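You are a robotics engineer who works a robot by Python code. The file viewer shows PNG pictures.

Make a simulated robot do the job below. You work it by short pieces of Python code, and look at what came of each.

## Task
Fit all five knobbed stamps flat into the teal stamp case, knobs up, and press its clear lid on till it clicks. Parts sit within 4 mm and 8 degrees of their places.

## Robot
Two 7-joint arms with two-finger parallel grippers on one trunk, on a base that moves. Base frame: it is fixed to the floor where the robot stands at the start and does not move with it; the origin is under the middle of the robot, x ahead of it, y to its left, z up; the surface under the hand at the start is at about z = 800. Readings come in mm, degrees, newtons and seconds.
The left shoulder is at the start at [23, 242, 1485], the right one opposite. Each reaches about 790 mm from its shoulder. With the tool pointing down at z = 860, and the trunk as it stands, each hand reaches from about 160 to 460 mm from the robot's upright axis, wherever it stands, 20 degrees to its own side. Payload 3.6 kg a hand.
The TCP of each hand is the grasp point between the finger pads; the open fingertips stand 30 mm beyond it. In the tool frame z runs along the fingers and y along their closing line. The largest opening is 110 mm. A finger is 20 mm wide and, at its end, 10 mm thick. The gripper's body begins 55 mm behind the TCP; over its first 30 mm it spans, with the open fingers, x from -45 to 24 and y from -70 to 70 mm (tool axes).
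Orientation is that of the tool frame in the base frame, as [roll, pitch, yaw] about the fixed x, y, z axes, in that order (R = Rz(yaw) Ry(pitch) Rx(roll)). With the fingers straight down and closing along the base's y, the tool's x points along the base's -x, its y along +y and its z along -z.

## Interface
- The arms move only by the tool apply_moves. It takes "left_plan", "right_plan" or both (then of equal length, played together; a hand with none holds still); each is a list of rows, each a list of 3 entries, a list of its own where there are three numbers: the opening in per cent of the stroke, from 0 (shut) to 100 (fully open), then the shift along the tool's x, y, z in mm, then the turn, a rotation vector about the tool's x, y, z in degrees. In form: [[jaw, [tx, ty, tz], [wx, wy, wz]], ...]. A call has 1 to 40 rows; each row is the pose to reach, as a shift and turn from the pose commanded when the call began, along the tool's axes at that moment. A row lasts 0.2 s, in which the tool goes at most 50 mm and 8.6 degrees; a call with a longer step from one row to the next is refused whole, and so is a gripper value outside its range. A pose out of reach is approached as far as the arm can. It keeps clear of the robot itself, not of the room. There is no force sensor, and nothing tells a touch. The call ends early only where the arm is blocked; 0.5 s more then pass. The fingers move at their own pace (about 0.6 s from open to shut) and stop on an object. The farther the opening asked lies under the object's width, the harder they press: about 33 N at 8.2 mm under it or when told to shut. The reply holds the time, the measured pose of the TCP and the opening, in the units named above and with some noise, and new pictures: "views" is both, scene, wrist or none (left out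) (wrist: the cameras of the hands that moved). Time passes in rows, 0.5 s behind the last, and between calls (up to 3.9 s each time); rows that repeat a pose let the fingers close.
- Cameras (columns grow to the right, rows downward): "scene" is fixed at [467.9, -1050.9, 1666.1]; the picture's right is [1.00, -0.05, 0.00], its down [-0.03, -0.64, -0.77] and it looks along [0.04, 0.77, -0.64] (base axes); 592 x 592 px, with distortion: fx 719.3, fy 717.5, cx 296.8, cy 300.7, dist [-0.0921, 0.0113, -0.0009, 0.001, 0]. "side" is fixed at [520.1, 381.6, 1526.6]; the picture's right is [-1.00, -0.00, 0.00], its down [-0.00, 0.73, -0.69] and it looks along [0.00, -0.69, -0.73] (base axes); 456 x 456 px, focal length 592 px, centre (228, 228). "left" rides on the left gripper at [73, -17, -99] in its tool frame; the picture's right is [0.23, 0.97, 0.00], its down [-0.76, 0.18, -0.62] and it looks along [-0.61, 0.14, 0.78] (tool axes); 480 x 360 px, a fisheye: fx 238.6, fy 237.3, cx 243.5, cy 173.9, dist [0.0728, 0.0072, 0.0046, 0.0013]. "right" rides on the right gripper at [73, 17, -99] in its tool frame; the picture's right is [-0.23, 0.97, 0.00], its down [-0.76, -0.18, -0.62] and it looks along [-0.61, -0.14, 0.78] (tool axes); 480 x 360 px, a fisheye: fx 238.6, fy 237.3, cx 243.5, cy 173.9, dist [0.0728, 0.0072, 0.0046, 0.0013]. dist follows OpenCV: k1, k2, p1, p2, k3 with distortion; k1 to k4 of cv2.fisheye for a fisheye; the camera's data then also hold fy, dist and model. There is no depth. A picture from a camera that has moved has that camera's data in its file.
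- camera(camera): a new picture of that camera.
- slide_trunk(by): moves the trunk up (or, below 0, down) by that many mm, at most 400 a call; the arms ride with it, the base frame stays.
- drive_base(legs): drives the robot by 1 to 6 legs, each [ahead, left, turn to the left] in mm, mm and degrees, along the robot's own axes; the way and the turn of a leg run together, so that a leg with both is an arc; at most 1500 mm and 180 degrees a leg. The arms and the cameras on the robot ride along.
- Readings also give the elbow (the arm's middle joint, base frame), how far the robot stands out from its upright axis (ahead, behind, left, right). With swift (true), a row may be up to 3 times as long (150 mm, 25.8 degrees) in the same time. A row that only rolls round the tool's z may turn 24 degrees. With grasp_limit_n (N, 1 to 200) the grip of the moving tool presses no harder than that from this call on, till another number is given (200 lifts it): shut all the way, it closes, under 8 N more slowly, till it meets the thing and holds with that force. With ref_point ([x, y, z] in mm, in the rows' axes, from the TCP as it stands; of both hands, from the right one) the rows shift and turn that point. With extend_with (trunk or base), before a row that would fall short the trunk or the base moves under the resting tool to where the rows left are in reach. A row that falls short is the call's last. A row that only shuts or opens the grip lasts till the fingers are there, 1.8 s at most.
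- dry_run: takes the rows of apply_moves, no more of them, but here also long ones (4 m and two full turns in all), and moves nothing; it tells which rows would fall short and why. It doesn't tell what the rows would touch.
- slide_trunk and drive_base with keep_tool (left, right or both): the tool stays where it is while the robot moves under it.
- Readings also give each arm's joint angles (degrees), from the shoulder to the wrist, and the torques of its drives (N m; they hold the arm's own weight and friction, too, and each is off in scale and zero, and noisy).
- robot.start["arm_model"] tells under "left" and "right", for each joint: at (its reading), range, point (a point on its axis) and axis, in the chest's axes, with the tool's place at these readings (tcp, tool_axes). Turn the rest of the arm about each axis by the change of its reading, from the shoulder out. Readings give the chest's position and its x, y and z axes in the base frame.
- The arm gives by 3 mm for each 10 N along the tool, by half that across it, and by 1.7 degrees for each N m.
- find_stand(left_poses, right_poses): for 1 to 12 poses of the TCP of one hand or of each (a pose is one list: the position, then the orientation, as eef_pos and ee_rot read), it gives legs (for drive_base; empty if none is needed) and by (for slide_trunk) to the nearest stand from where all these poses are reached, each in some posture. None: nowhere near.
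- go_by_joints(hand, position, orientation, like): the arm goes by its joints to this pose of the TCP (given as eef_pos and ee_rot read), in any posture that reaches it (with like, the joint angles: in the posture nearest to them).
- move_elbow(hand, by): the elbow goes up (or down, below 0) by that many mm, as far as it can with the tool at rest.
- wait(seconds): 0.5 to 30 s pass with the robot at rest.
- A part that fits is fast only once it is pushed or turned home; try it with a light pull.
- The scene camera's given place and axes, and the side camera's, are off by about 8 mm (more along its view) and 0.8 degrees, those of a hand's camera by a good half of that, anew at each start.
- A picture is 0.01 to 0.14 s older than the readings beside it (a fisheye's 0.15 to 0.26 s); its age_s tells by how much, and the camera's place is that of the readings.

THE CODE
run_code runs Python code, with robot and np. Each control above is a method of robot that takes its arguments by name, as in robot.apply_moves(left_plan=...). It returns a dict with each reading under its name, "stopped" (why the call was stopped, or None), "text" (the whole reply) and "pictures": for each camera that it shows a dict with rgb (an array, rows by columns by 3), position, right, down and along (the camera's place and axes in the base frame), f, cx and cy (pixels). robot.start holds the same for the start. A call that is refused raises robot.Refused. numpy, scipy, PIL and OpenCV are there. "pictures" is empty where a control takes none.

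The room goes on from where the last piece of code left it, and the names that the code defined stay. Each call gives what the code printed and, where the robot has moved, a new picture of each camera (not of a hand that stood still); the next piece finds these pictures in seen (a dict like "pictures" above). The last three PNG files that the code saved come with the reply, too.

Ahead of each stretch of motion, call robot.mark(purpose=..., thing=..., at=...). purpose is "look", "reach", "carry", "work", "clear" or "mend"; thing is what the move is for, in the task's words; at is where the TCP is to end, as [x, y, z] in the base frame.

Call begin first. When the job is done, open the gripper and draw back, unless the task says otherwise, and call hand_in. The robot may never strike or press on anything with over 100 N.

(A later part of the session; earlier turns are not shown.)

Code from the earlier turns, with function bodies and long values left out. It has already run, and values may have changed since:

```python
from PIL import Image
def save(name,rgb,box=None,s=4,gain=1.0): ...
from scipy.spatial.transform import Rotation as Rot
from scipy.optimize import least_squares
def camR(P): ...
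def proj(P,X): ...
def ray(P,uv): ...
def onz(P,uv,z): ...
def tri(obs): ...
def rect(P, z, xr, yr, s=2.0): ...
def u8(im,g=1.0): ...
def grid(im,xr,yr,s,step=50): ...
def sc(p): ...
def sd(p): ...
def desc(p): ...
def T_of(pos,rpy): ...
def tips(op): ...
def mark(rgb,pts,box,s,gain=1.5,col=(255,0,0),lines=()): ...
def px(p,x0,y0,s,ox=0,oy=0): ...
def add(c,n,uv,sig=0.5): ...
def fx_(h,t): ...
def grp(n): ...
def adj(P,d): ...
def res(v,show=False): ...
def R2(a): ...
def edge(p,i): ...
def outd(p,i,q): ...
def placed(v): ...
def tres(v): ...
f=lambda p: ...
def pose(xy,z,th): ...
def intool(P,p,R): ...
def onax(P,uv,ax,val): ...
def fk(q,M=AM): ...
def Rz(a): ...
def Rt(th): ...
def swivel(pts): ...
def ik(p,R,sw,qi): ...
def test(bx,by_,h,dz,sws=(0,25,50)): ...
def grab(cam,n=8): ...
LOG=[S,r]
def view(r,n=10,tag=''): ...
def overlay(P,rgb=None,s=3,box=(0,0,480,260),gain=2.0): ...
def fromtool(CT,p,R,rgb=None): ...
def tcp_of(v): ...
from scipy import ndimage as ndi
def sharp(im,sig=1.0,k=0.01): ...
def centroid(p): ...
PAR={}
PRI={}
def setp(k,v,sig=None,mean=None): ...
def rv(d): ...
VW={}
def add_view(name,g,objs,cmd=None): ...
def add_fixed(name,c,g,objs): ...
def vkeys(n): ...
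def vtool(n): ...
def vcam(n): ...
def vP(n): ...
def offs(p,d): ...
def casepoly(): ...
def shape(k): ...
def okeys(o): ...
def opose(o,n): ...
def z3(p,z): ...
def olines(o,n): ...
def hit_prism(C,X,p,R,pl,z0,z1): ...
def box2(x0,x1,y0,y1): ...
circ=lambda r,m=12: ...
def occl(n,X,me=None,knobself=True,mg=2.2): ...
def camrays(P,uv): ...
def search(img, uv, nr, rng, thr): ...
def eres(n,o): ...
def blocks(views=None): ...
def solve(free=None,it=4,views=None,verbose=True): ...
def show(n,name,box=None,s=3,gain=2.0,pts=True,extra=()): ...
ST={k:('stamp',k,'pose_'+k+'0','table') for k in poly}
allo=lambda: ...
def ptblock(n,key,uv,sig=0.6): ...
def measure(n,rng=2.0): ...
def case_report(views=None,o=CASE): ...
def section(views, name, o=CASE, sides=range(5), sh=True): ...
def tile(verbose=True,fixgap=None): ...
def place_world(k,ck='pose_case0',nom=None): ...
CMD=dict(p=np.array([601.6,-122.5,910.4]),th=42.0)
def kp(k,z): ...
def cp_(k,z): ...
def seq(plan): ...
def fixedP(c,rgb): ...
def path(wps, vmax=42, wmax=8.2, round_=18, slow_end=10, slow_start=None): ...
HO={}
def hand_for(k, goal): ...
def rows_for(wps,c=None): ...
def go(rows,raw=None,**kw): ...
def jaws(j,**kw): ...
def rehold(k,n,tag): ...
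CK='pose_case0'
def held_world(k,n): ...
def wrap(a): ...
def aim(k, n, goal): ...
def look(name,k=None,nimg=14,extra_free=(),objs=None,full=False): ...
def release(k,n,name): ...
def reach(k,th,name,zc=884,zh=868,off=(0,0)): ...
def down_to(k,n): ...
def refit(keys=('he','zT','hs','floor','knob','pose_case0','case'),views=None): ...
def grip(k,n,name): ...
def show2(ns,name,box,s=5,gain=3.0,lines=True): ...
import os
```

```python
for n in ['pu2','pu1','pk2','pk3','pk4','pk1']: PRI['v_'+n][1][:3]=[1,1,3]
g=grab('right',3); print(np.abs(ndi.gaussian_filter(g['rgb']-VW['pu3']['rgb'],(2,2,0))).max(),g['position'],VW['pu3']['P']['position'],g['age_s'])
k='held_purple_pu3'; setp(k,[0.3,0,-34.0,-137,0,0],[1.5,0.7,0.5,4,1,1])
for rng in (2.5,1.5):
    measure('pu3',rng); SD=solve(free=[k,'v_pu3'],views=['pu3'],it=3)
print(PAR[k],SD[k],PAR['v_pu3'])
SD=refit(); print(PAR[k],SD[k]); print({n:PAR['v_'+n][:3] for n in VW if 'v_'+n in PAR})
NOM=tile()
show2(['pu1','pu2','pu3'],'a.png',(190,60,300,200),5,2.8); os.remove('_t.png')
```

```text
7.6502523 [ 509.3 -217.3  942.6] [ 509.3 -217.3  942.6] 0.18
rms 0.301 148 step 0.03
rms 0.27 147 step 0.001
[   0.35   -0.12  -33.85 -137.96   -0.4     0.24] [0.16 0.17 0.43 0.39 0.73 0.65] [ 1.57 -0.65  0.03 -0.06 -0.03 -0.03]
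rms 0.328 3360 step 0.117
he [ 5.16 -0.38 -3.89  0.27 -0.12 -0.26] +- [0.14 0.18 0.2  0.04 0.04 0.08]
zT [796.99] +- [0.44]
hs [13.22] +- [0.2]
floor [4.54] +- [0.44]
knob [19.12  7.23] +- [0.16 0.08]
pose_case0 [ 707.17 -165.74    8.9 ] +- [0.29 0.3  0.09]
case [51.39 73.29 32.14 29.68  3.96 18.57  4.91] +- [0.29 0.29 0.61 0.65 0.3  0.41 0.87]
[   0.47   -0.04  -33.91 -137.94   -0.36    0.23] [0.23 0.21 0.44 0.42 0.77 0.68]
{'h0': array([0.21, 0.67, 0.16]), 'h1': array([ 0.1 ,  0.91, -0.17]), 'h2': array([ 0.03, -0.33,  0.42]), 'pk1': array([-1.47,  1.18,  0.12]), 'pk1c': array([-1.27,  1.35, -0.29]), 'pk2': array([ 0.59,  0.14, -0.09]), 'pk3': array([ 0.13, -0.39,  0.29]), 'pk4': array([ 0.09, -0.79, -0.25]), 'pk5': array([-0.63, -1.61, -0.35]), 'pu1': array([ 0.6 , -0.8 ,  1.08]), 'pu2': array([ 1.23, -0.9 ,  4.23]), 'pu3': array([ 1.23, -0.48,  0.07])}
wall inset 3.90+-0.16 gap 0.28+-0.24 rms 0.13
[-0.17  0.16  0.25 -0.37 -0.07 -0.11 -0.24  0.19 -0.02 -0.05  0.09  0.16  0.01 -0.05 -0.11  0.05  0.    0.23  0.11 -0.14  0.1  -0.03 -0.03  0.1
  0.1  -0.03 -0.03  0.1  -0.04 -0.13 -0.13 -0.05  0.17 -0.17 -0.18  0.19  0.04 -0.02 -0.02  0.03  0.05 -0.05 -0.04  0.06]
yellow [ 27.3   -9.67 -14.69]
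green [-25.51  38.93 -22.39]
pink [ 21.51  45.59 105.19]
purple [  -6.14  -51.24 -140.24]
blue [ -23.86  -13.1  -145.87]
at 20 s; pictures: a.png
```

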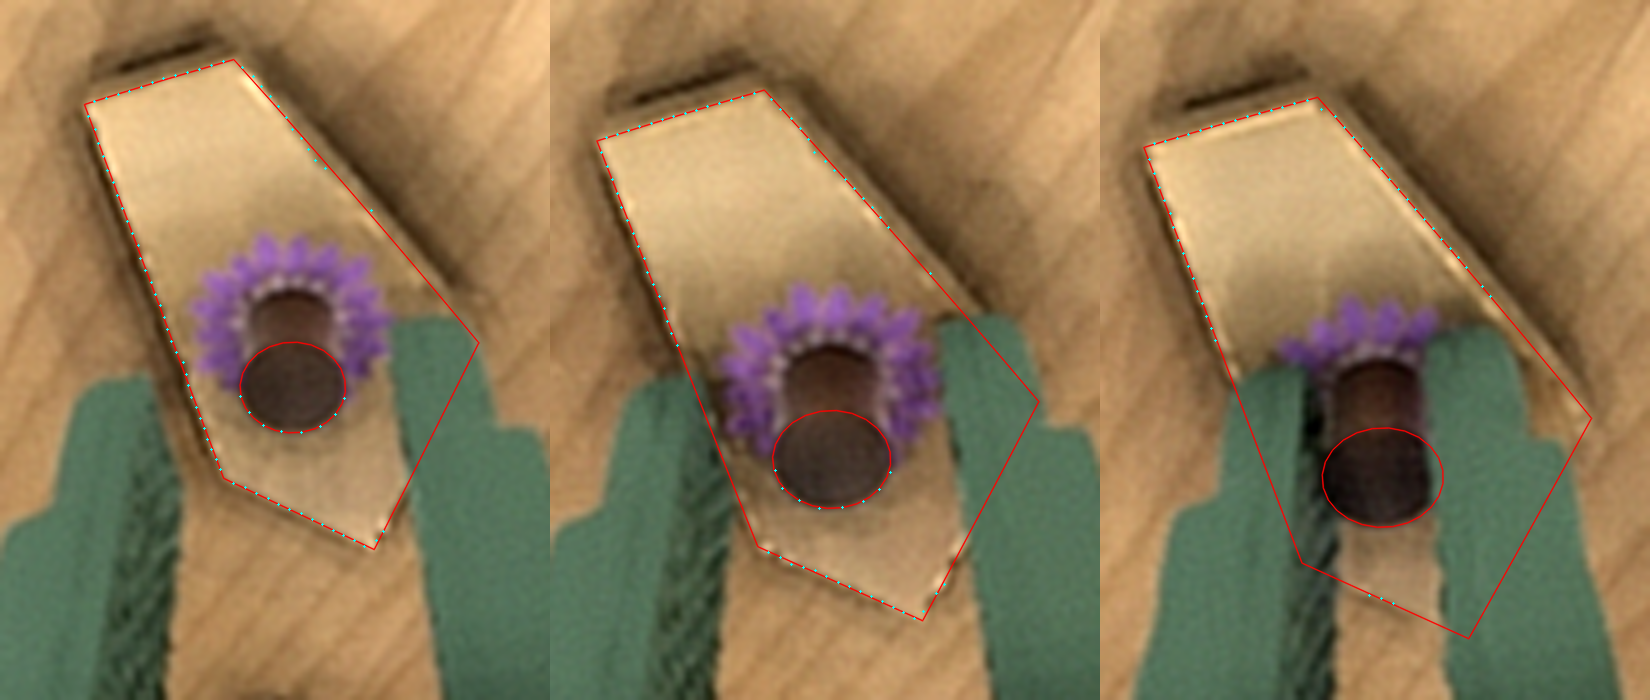

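```python
def hand_for(k,goal):
    h=PAR[HO[k][2]]; th=CMD['th']+wrap(goal[2]-h[3]-CMD['th']); return goal[:2]-R2(th)@h[:2],th
def tail(rows):
    # ease the last step out, so that the hand is still when the picture is taken
    a=rows[-2] if len(rows)>1 else (CMD['jaw'],CMD['p'],CMD['th']); b=rows[-1]
    return rows[:-1]+[(b[0],a[1]+(b[1]-a[1])*.93,a[2]+(b[2]-a[2])*.93),b]
def carry(k,off=(1.8,-1.0),lift=41,hov=23):
    goal=place_world(k,CK); xy,th=hand_for(k,goal); xy=xy-np.array(off); p0=CMD['p'].copy()
    rows=tail(path([(p0+[0,0,lift],CMD['th'],0),(np.r_[xy,p0[2]+lift],th,0),(np.r_[xy,p0[2]+hov],th,0)],round_=12))
    d=robot.dry_run(right_plan=rows_for(rows))['text']; assert 'every row' in d,d
    print(goal,xy,th); robot.mark(purpose='carry',thing=k+' stamp',at=[*xy,p0[2]+5])
    return go(rows)
r=carry('purple')
gA=grab('right',4)
```

```text
[ 709.04 -217.31 -131.34] [ 706.76 -216.33] 6.6016167424076
rows 21 t 24.8 stopped None pos [707.6, -215.4, 865.5] -cmd [ 0.84  0.93 -1.25] rot [179.6, 0.0, -173.2] dyaw 0.20 open 13.7 q [27.6, 5.0, 46.8, 83.4, 119.5, 129.5, 119.9] tau [10.81, 6.14, -1.4, 6.55, 0.06, 0.12, -0.02] chest [107.9, -82.9, 1295.2]
at 25 s; pictures: scene, right, side
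```

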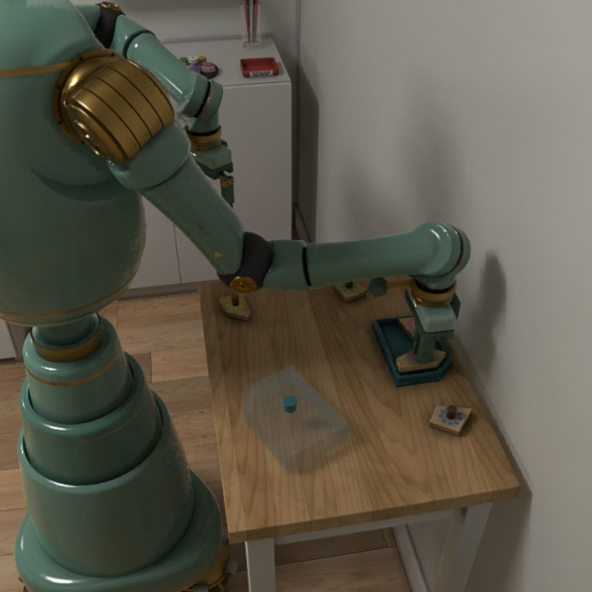

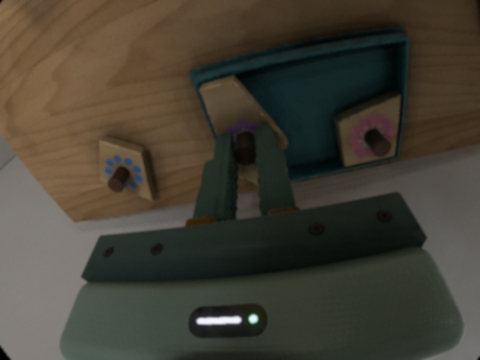

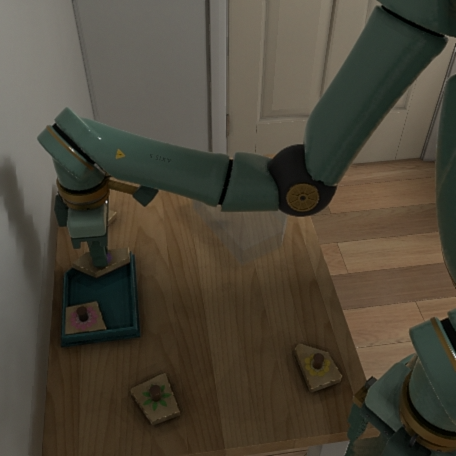

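```python
look('pu4','purple',nimg=16)
print('change',np.abs(ndi.gaussian_filter(gA['rgb']-VW['pu4']['rgb'],(1,1,0)))[:220].max(),gA['position'],VW['pu4']['P']['position'])
SD=refit(views=['pu4']); NOM=tile()
goal=place_world('purple'); xy,th,z0=aim('purple','pu4',goal); print(PAR[HO['purple'][2]],xy,th,z0); case_report(['pu4'])
show('pu4','a.png',(90,0,450,240),4,2.4)
```

```text
rms 0.405 364 step 0.031
v_pu4 [-1.03  0.9  -0.38 -0.06 -0.03 -0.1 ] +- [0.08 0.11 0.07 0.05 0.06 0.03]
held_purple_pu4 [  -0.1    -0.25  -33.84 -138.33   -0.14   -0.43] +- [0.37 0.26 0.47 0.56 0.96 0.86]
change 9.242205 [ 633.4 -209.4  965. ] [ 633.4 -209.4  965. ]
rms 0.329 3727 step 0.173
he [ 5.23 -0.39 -3.84  0.28 -0.13 -0.27] +- [0.13 0.17 0.2  0.04 0.04 0.07]
zT [797.04] +- [0.41]
hs [13.17] +- [0.19]
floor [4.84] +- [0.25]
knob [19.12  7.22] +- [0.15 0.08]
pose_case0 [ 707.31 -165.8     8.96] +- [0.27 0.26 0.08]
case [51.26 73.14 32.15 29.61  4.17 18.68  5.06] +- [0.26 0.26 0.61 0.64 0.25 0.38 0.76]
wall inset 3.76+-0.14 gap 0.35+-0.22 rms 0.12
[-0.2   0.18  0.29 -0.34 -0.04 -0.06 -0.25  0.18 -0.06 -0.07  0.08  0.15  0.06 -0.08 -0.08  0.04  0.04  0.18  0.05 -0.15  0.06 -0.01 -0.01  0.06
  0.09 -0.04 -0.04  0.1  -0.06 -0.09 -0.09 -0.07  0.09 -0.11 -0.11  0.1   0.06  0.01  0.01  0.06 -0.01  0.01  0.01 -0.01]
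yellow [ 27.28  -9.63 -14.75]
green [-25.51  38.95 -22.34]
pink [ 21.51  45.62 105.18]
purple [  -6.18  -51.24 -140.31]
blue [ -23.89  -13.15 -145.84]
purple at [ 706.93 -215.71  831.42] tilt [-0.1   0.46] err [-2.25  1.66] ang err -0.16 bottom over table 21.2 tcp-cmd [-0.02  0.58 -1.4 ]
[   0.2    -0.2   -33.93 -138.19    0.03   -0.3 ] [ 709.01 -217.99] 6.762200233579904 845.5478603814217
pu4 {2: 0.03, 3: 0.04, 5: 0.37, 14: 0.07}
at 25 s; pictures: a.png
```

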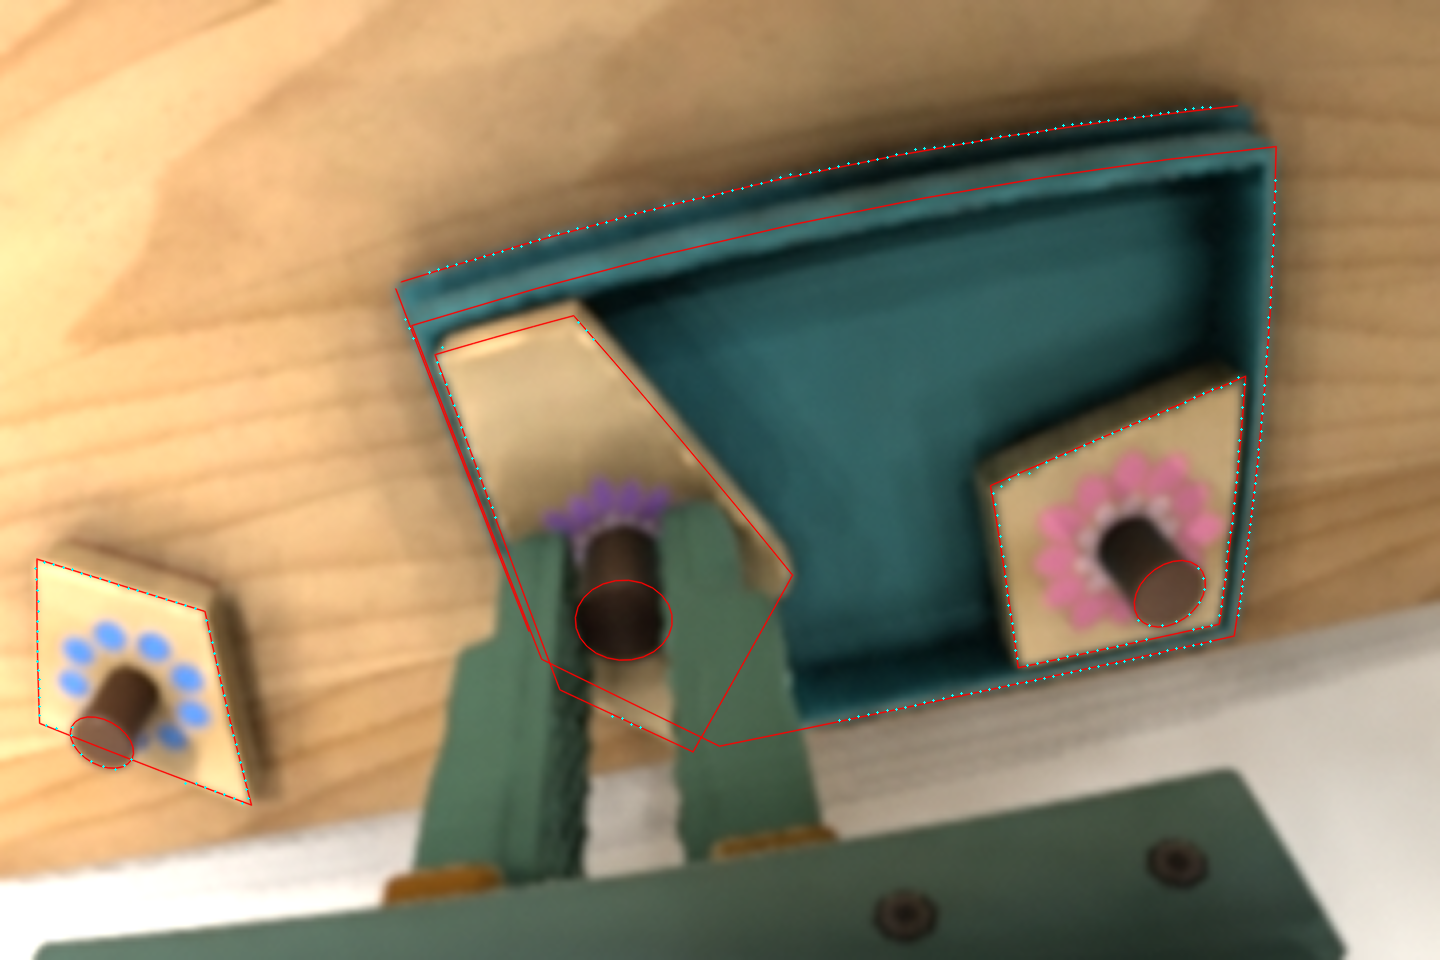

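```python
def flower_shift(k,n0,n1,o0,o1):
    # turn and shift of the printed flower between two views of the held stamp
    def feat(n):
        a=ndi.gaussian_filter(VW[n]['rgb'],(.6,.6,0)); s=a.sum(2,keepdims=True)+6; return a/s
    f0,f1=feat(n0),feat(n1); X,Y=np.meshgrid(np.arange(-20,20.1,.6),np.arange(-20,20.1,.6)); m=(np.hypot(X,Y)<20)&(np.hypot(X,Y)>8); Xo=np.c_[X[m],Y[m],np.zeros(m.sum())]
    Xo=Xo[np.all([outd(shape(k),i,Xo[:,:2])<-2.5 for i in range(len(shape(k)))],0)]
    p,R=opose(o0,n0); Xw=Xo@R.T+p; ok=~occl(n0,Xw,o0,True,1.5); Xo=Xo[ok]; u0=proj(vP(n0),Xw[ok])
    sm=lambda f,u:np.stack([ndi.map_coordinates(f[...,c],[u[:,1],u[:,0]],order=1) for c in range(3)],1)
    a=sm(f0,u0); a-=a.mean(0); P1=vP(n1); x0=PAR[o0[2]].copy(); keep=PAR[o1[2]].copy()
    def f(d):
        PAR[o1[2]][:]=x0+[d[0],d[1],0,d[2],0,0]; p,R=opose(o1,n1); b=sm(f1,proj(P1,Xo@R.T+p)); b-=b.mean(0); b*=np.linalg.norm(a)/np.linalg.norm(b)
        return np.r_[(a-b).ravel()/0.02,d[1]/.1]
    s=min([least_squares(f,[0,0,t],x_scale=[1,1,3],diff_step=None) for t in (-4,0,4)],key=lambda s:s.cost); PAR[o1[2]][:]=keep
    print('flower shift',s.x,'n',len(Xo),'-> held',x0+[s.x[0],s.x[1],0,s.x[2],0,0],'edges say',keep); return s.x
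flower_shift('purple','pu3','pu4',('stamp','purple','held_purple_pu3','hand'),HO['purple'])
flower_shift('pink','pk1c','pk2',('stamp','pink','held_pink_a','hand'),('stamp','pink','held_pink','hand'))
show2(['pu3','pu4'],'a.png',(180,60,310,200),6,2.8); show2(['pu3','pu4'],'b.png',(180,60,310,200),6,2.8,False); os.remove('_t.png')
```

```text
flower shift [0. 0. 0.] n 685 -> held [   0.44   -0.02  -33.9  -137.96   -0.43    0.26] edges say [   0.2    -0.2   -33.93 -138.19    0.03   -0.3 ]
flower shift [-0.02 -0.05 -3.58] n 728 -> held [  0.38  -0.03 -33.84   7.48  -0.22   0.28] edges say [  0.39  -0.19 -34.11   7.67  -0.09   0.04]
at 25 s; pictures: a.png, b.png
```

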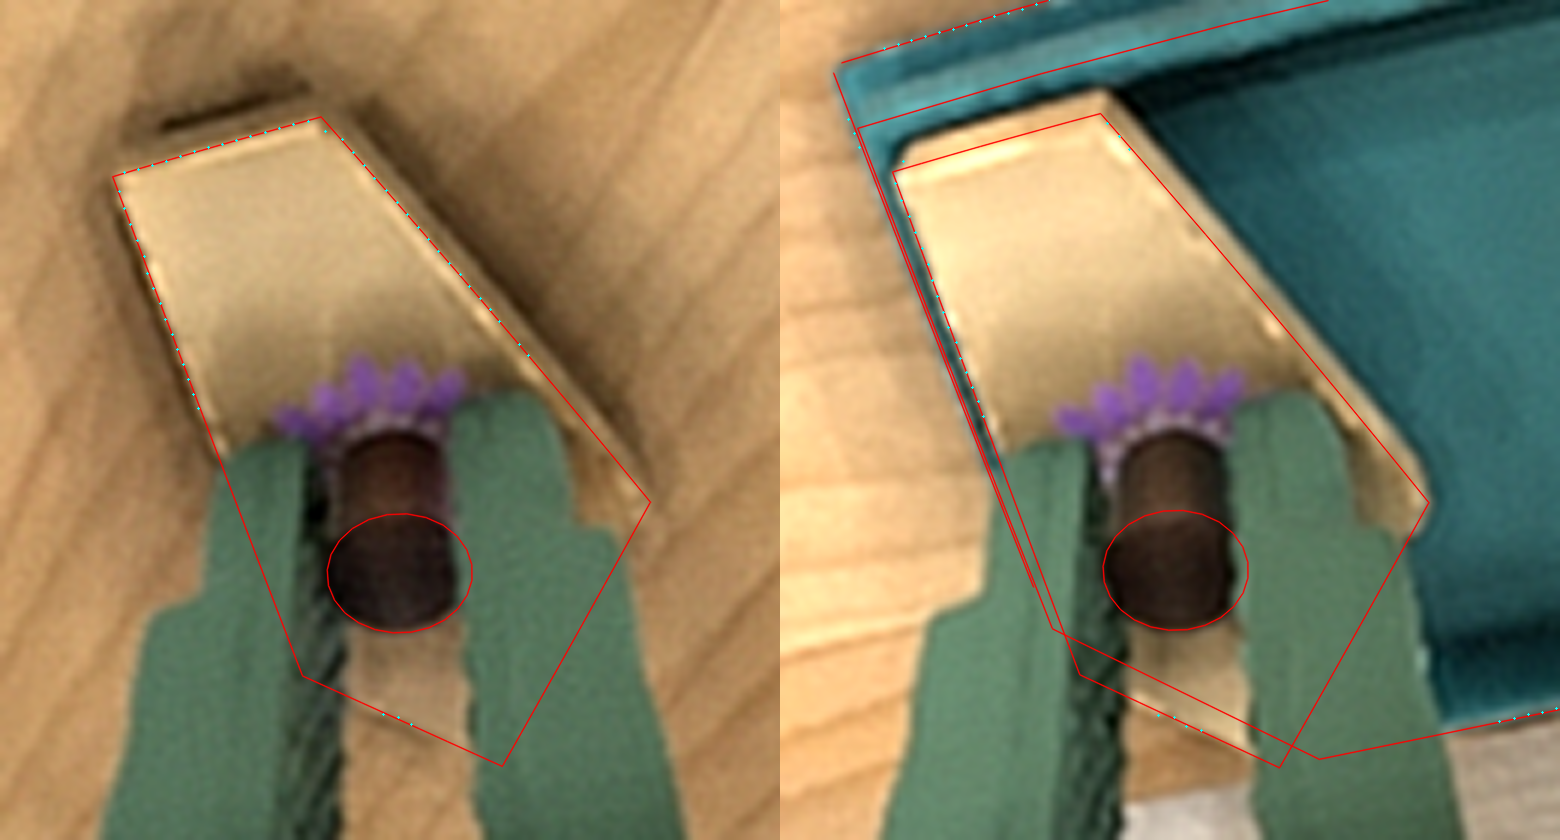

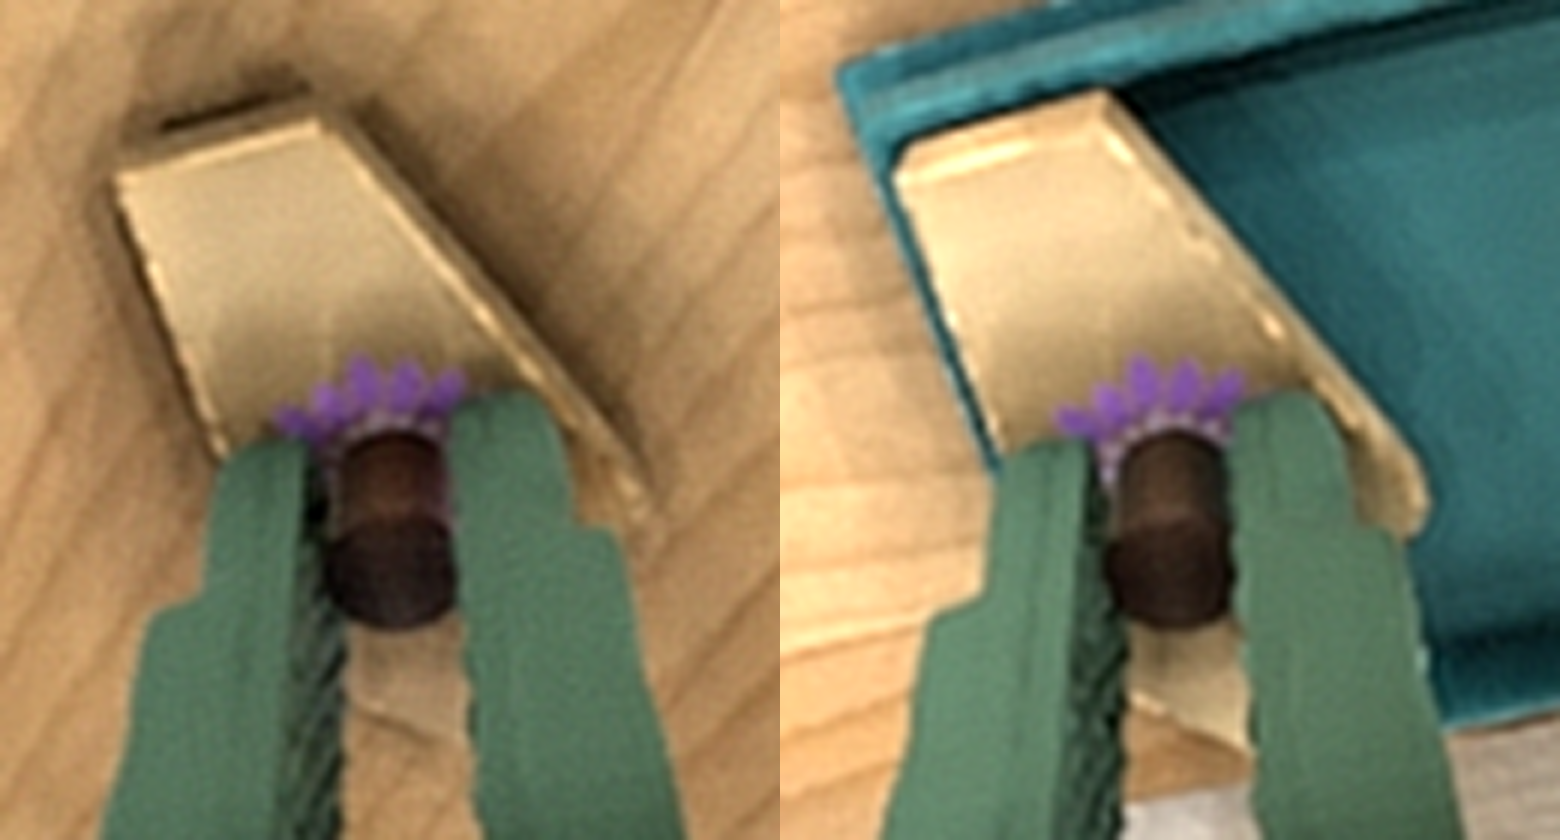

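```python
PAR[HO['purple'][2]][:]=(PAR['held_purple_pu3']+PAR[HO['purple'][2]])/2
xy,th,z0=aim('purple','pu4',goal)
r=go(tail(path([(np.r_[xy,z0+17.5],th,0)])))
def look_held(name,k,nimg=12):
    # the grip is taken as unchanged unless the edges clearly say otherwise
    g=view(LOG[-1],nimg,name); add_view(name,g,allo()+[HO[k]]); PRI['v_'+name][1][:3]=[1,1,1.5]
    key='held_'+k+'_'+name; setp(key,PAR[HO[k][2]],[.25,.2,.3,1.,.4,.4]); old=HO[k]; HO[k]=('stamp',k,key,'hand'); VW[name]['objs'][-1]=HO[k]
    for rng in (3,1.5):
        measure(name,rng); SD=solve(free=['v_'+name,key],views=[name],it=3,verbose=rng<2)
    print(PAR['v_'+name],PAR[key],'was',PAR[old[2]])
look_held('pu5','purple')
xy,th,z0=aim('purple','pu5',goal)
show('pu5','a.png',(90,0,450,240),4,2.4)
```

```text
purple at [ 707.04 -215.61  831.44] tilt [-0.12  0.1 ] err [-2.14  1.76] ang err -0.05 bottom over table 21.2 tcp-cmd [-0.02  0.58 -1.4 ]
rows 2 t 25.6 stopped None pos [709.0, -218.4, 861.6] -cmd [ 0.1  -0.31 -1.43] rot [179.6, 0.0, -173.2] dyaw 0.15 open 13.7 q [27.8, 5.2, 47.4, 82.4, 120.2, 128.2, 120.3] tau [10.88, 5.19, -1.33, 6.77, 0.03, -0.03, 0.07] chest [107.9, -82.8, 1295.1]
rms 0.316 381 step 0.017
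[-0.17  0.8   0.79  0.   -0.05 -0.06] [   0.43   -0.14  -33.89 -138.25   -0.12   -0.1 ] was [   0.32   -0.11  -33.92 -138.07   -0.2    -0.02]
purple at [ 709.65 -217.5   829.17] tilt [-0.09  0.26] err [ 0.47 -0.13] ang err -0.20 bottom over table 19.0 tcp-cmd [0.31 0.47 0.04]
at 26 s; pictures: scene, right, side, a.png
```

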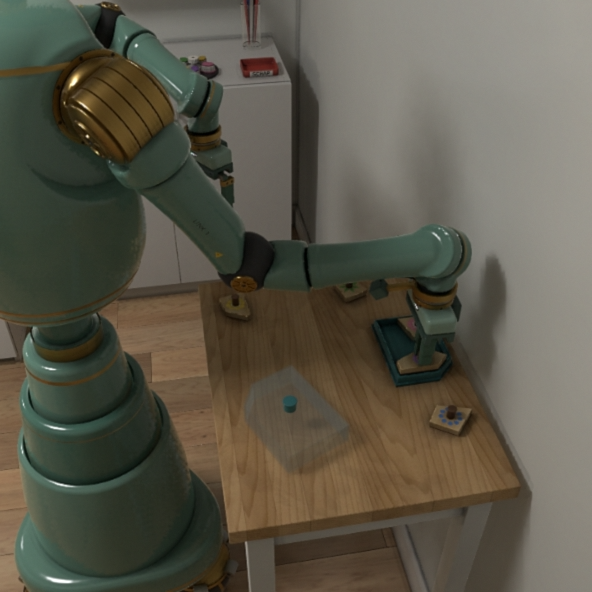

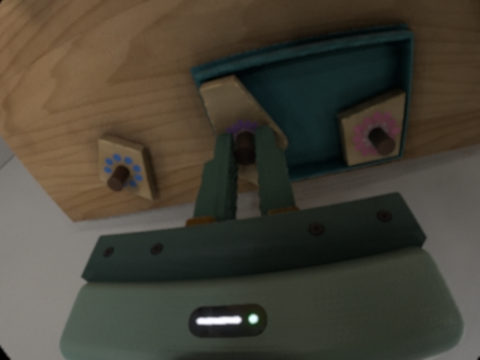

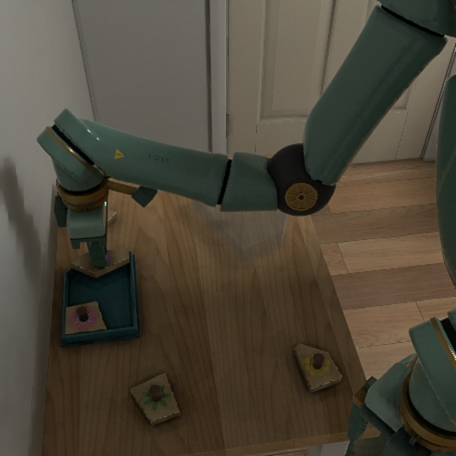

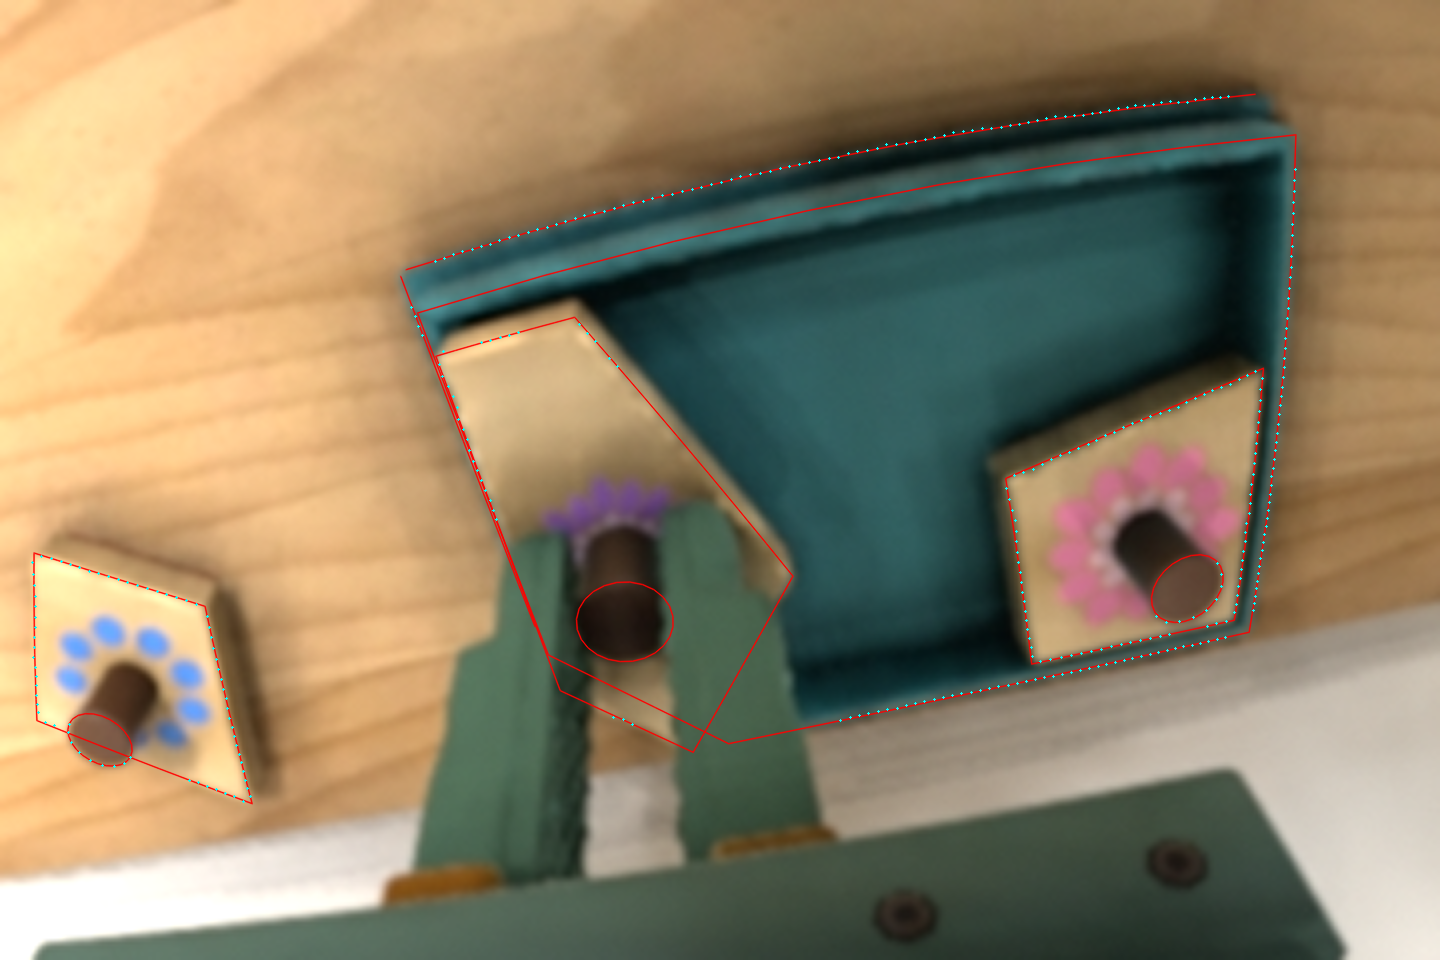

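```python
print(xy,th,z0)
r=go(tail(path([(np.r_[xy,850.4],th,0)],vmax=8,slow_start=6,slow_end=5)))
look_held('pu6','purple')
_=aim('purple','pu6',goal); case_report(['pu5','pu6'])
show('pu6','a.png',(90,0,450,240),4,2.4)
```

```text
[ 708.44 -217.96] 6.845825998540562 844.0733476193761
rows 3 t 26.8 stopped None pos [709.5, -217.4, 849.4] -cmd [ 1.06  0.56 -1.  ] rot [179.6, 0.0, -173.2] dyaw -0.05 open 13.7 q [28.2, 4.6, 48.8, 80.3, 121.8, 124.0, 122.2] tau [11.68, 5.98, -1.82, 6.08, -0.03, 0.08, 0.01] chest [108.0, -82.8, 1295.1]
rms 0.322 433 step 0.001
[-1.59  0.41  0.02 -0.03 -0.06 -0.07] [   0.66   -0.15  -33.9  -138.23    0.04   -0.04] was [   0.43   -0.14  -33.89 -138.25   -0.12   -0.1 ]
purple at [ 708.94 -217.74  815.39] tilt [-0.22  0.29] err [-0.24 -0.37] ang err -0.17 bottom over table 5.2 tcp-cmd [-0.16  0.11 -1.11]
pu5 {2: 0.01, 3: 0.02, 5: 0.11, 14: 0.04}
pu6 {1: 0.17, 2: -0.2, 3: 0.02, 5: 0.07, 14: 0.01}
at 27 s; pictures: scene, right, side, a.png
```

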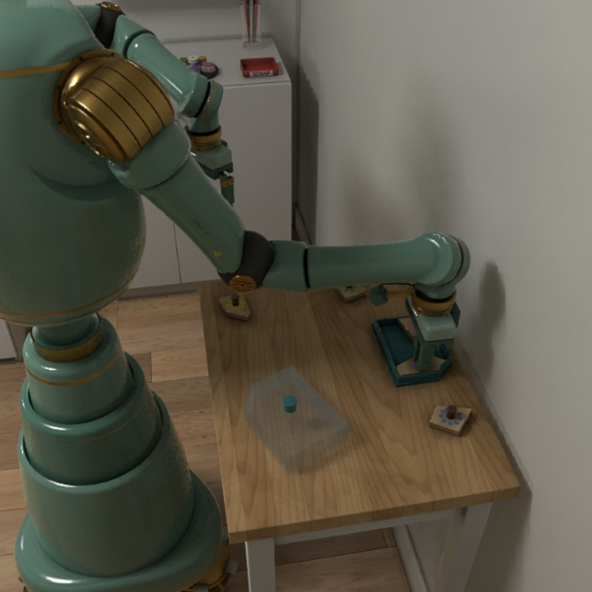

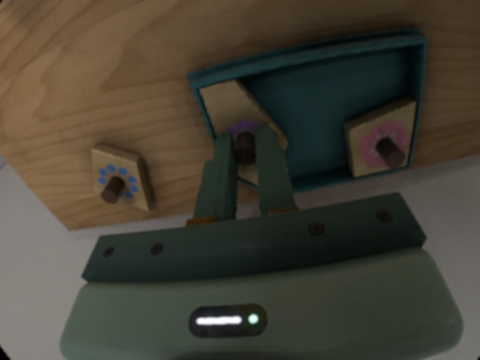

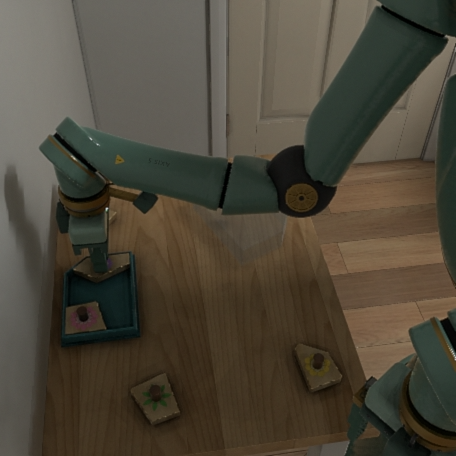

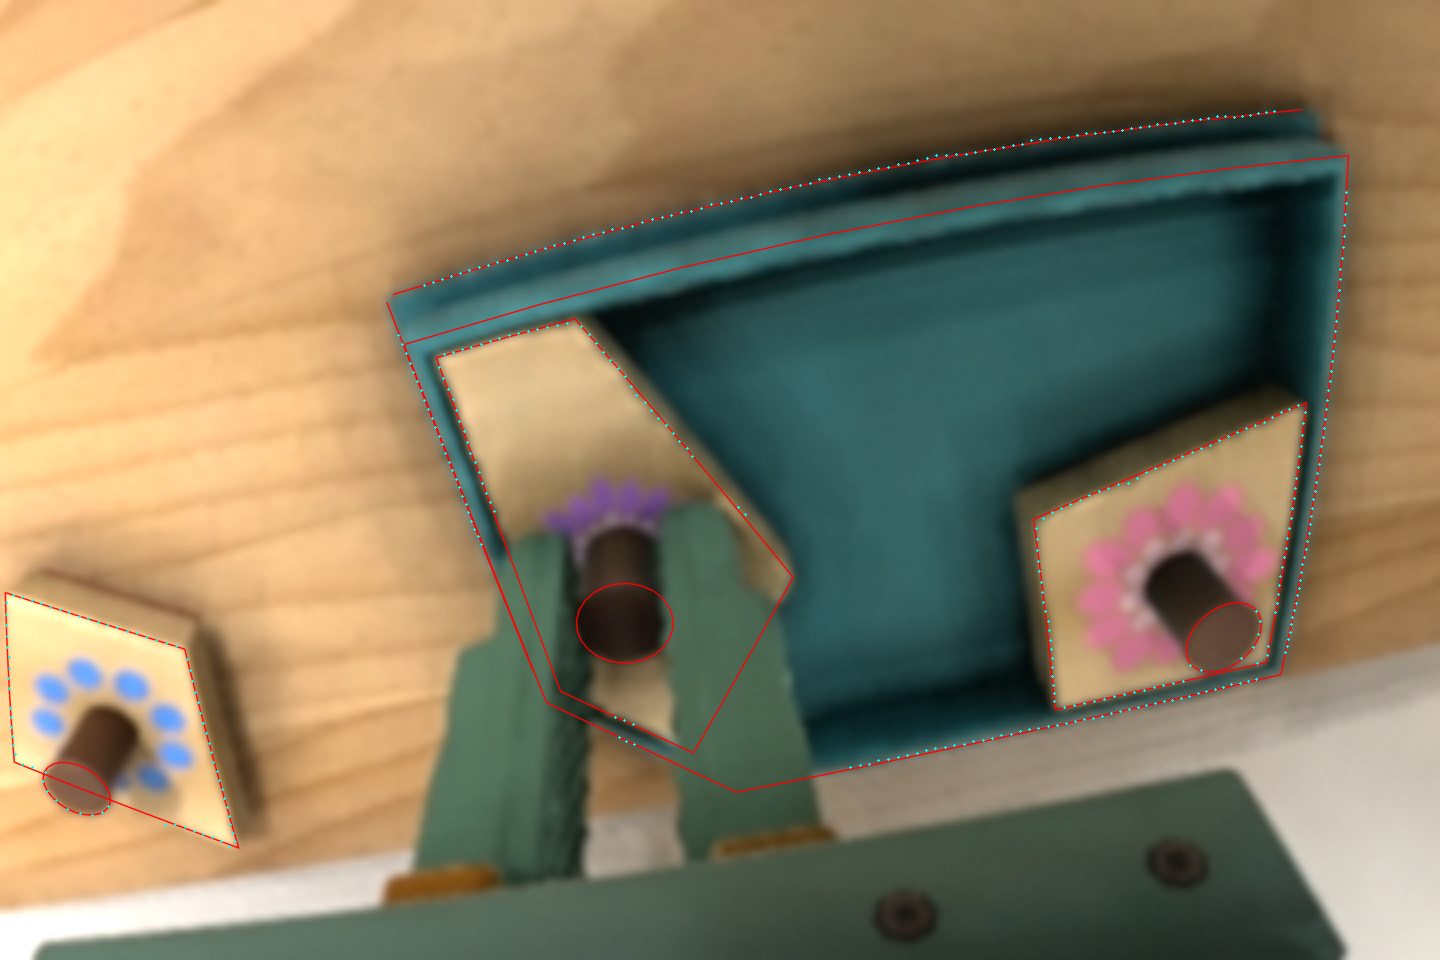

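```python
release('purple','pu6','pu7')
def reach(k,th,name,zc=884,zh=866,off=(0,0),jaw=26):
    p0=CMD['p'].copy(); xy=PAR[ST[k][2]][:2]-np.array(off)
    rows=tail(path([(np.r_[p0[:2],zc],CMD['th'],CMD['jaw']),(np.r_[xy,zc],th,jaw),(np.r_[xy,zh],th,jaw)],round_=14))
    d=robot.dry_run(right_plan=rows_for(rows))['text']; assert 'every row' in d,d
    robot.mark(purpose='reach',thing=k+' stamp',at=[*xy,844])
    go(rows); look(name); PRI['v_'+name][1][:3]=[1,1,1.5]
def down_to(k,n):
    p,R=vtool(n); po,_=opose(ST[k],n); d=po+[0,0,34]-p; print('move by',d)
    go(tail(path([(CMD['p']+d,CMD['th'],CMD['jaw'])],vmax=14,slow_start=10,slow_end=8)))
assert np.linalg.norm(PAR['pose_purple1'][:2]-goal[:2])<1.2
reach('green',22,'g1',off=(0.5,0.5))
SD=refit(views=['g1','pu7']); NOM=tile(False)
print(vtool('g1')[0]-CMD['p'],PAR['pose_green0'])
show('g1','a.png',gain=2.2); show('pu7','b.png',(90,0,450,240),4,2.4)
```

```text
rows 1 t 27.4 stopped None pos [709.1, -217.1, 849.7] -cmd [ 0.66  0.86 -0.7 ] rot [179.6, 0.0, -173.2] dyaw -0.05 open 28.7 q [28.1, 4.5, 48.8, 80.4, 121.7, 124.1, 122.1] tau [10.76, 5.1, -1.54, 6.23, -0.01, 0.01, 0.02] chest [107.9, -82.9, 1295.1]
rms 0.326 467 step 0.0
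v_pu7 [-0.63  0.6  -0.45 -0.02 -0.06 -0.06] +- [0.06 0.07 0.05 0.04 0.05 0.03]
pose_purple1 [ 709.28 -217.29 -131.36] +- [0.08 0.09 0.14]
purple released: before [ 708.94 -217.74  815.39] [  -0.22    0.29 -131.52] goal [ 709.18 -217.37 -131.35]
rows 11 t 30.0 stopped None pos [608.1, 2.3, 866.3] -cmd [-0.19  0.2   0.3 ] rot [-180.0, -0.1, -157.8] dyaw 0.20 open 28.7 q [25.0, -12.1, 19.7, 87.2, 114.8, 129.8, 133.8] tau [12.07, -0.62, -1.73, 6.3, 0.07, -0.05, -0.03] chest [107.9, -82.8, 1295.2]
rms 0.448 314 step 0.002
v_g1 [-1.3   0.78  0.39  0.03  0.01 -0.08] +- [0.1  0.09 0.19 0.05 0.06 0.03]
rms 0.329 5322 step 0.311
he [ 5.3  -0.29 -3.72  0.3  -0.15 -0.25] +- [0.12 0.15 0.18 0.03 0.04 0.07]
zT [797.03] +- [0.36]
hs [13.21] +- [0.17]
floor [4.93] +- [0.15]
knob [19.1   7.19] +- [0.11 0.06]
pose_case0 [ 707.44 -166.04    8.98] +- [0.23 0.21 0.07]
case [50.94 72.94 31.58 29.74  4.46 18.97  5.16] +- [0.19 0.2  0.35 0.36 0.18 0.29 0.62]
[-1.25  0.48  0.26] [608.86   2.37  -0.  ]
at 30 s; pictures: scene, right, side, a.png, b.png
```

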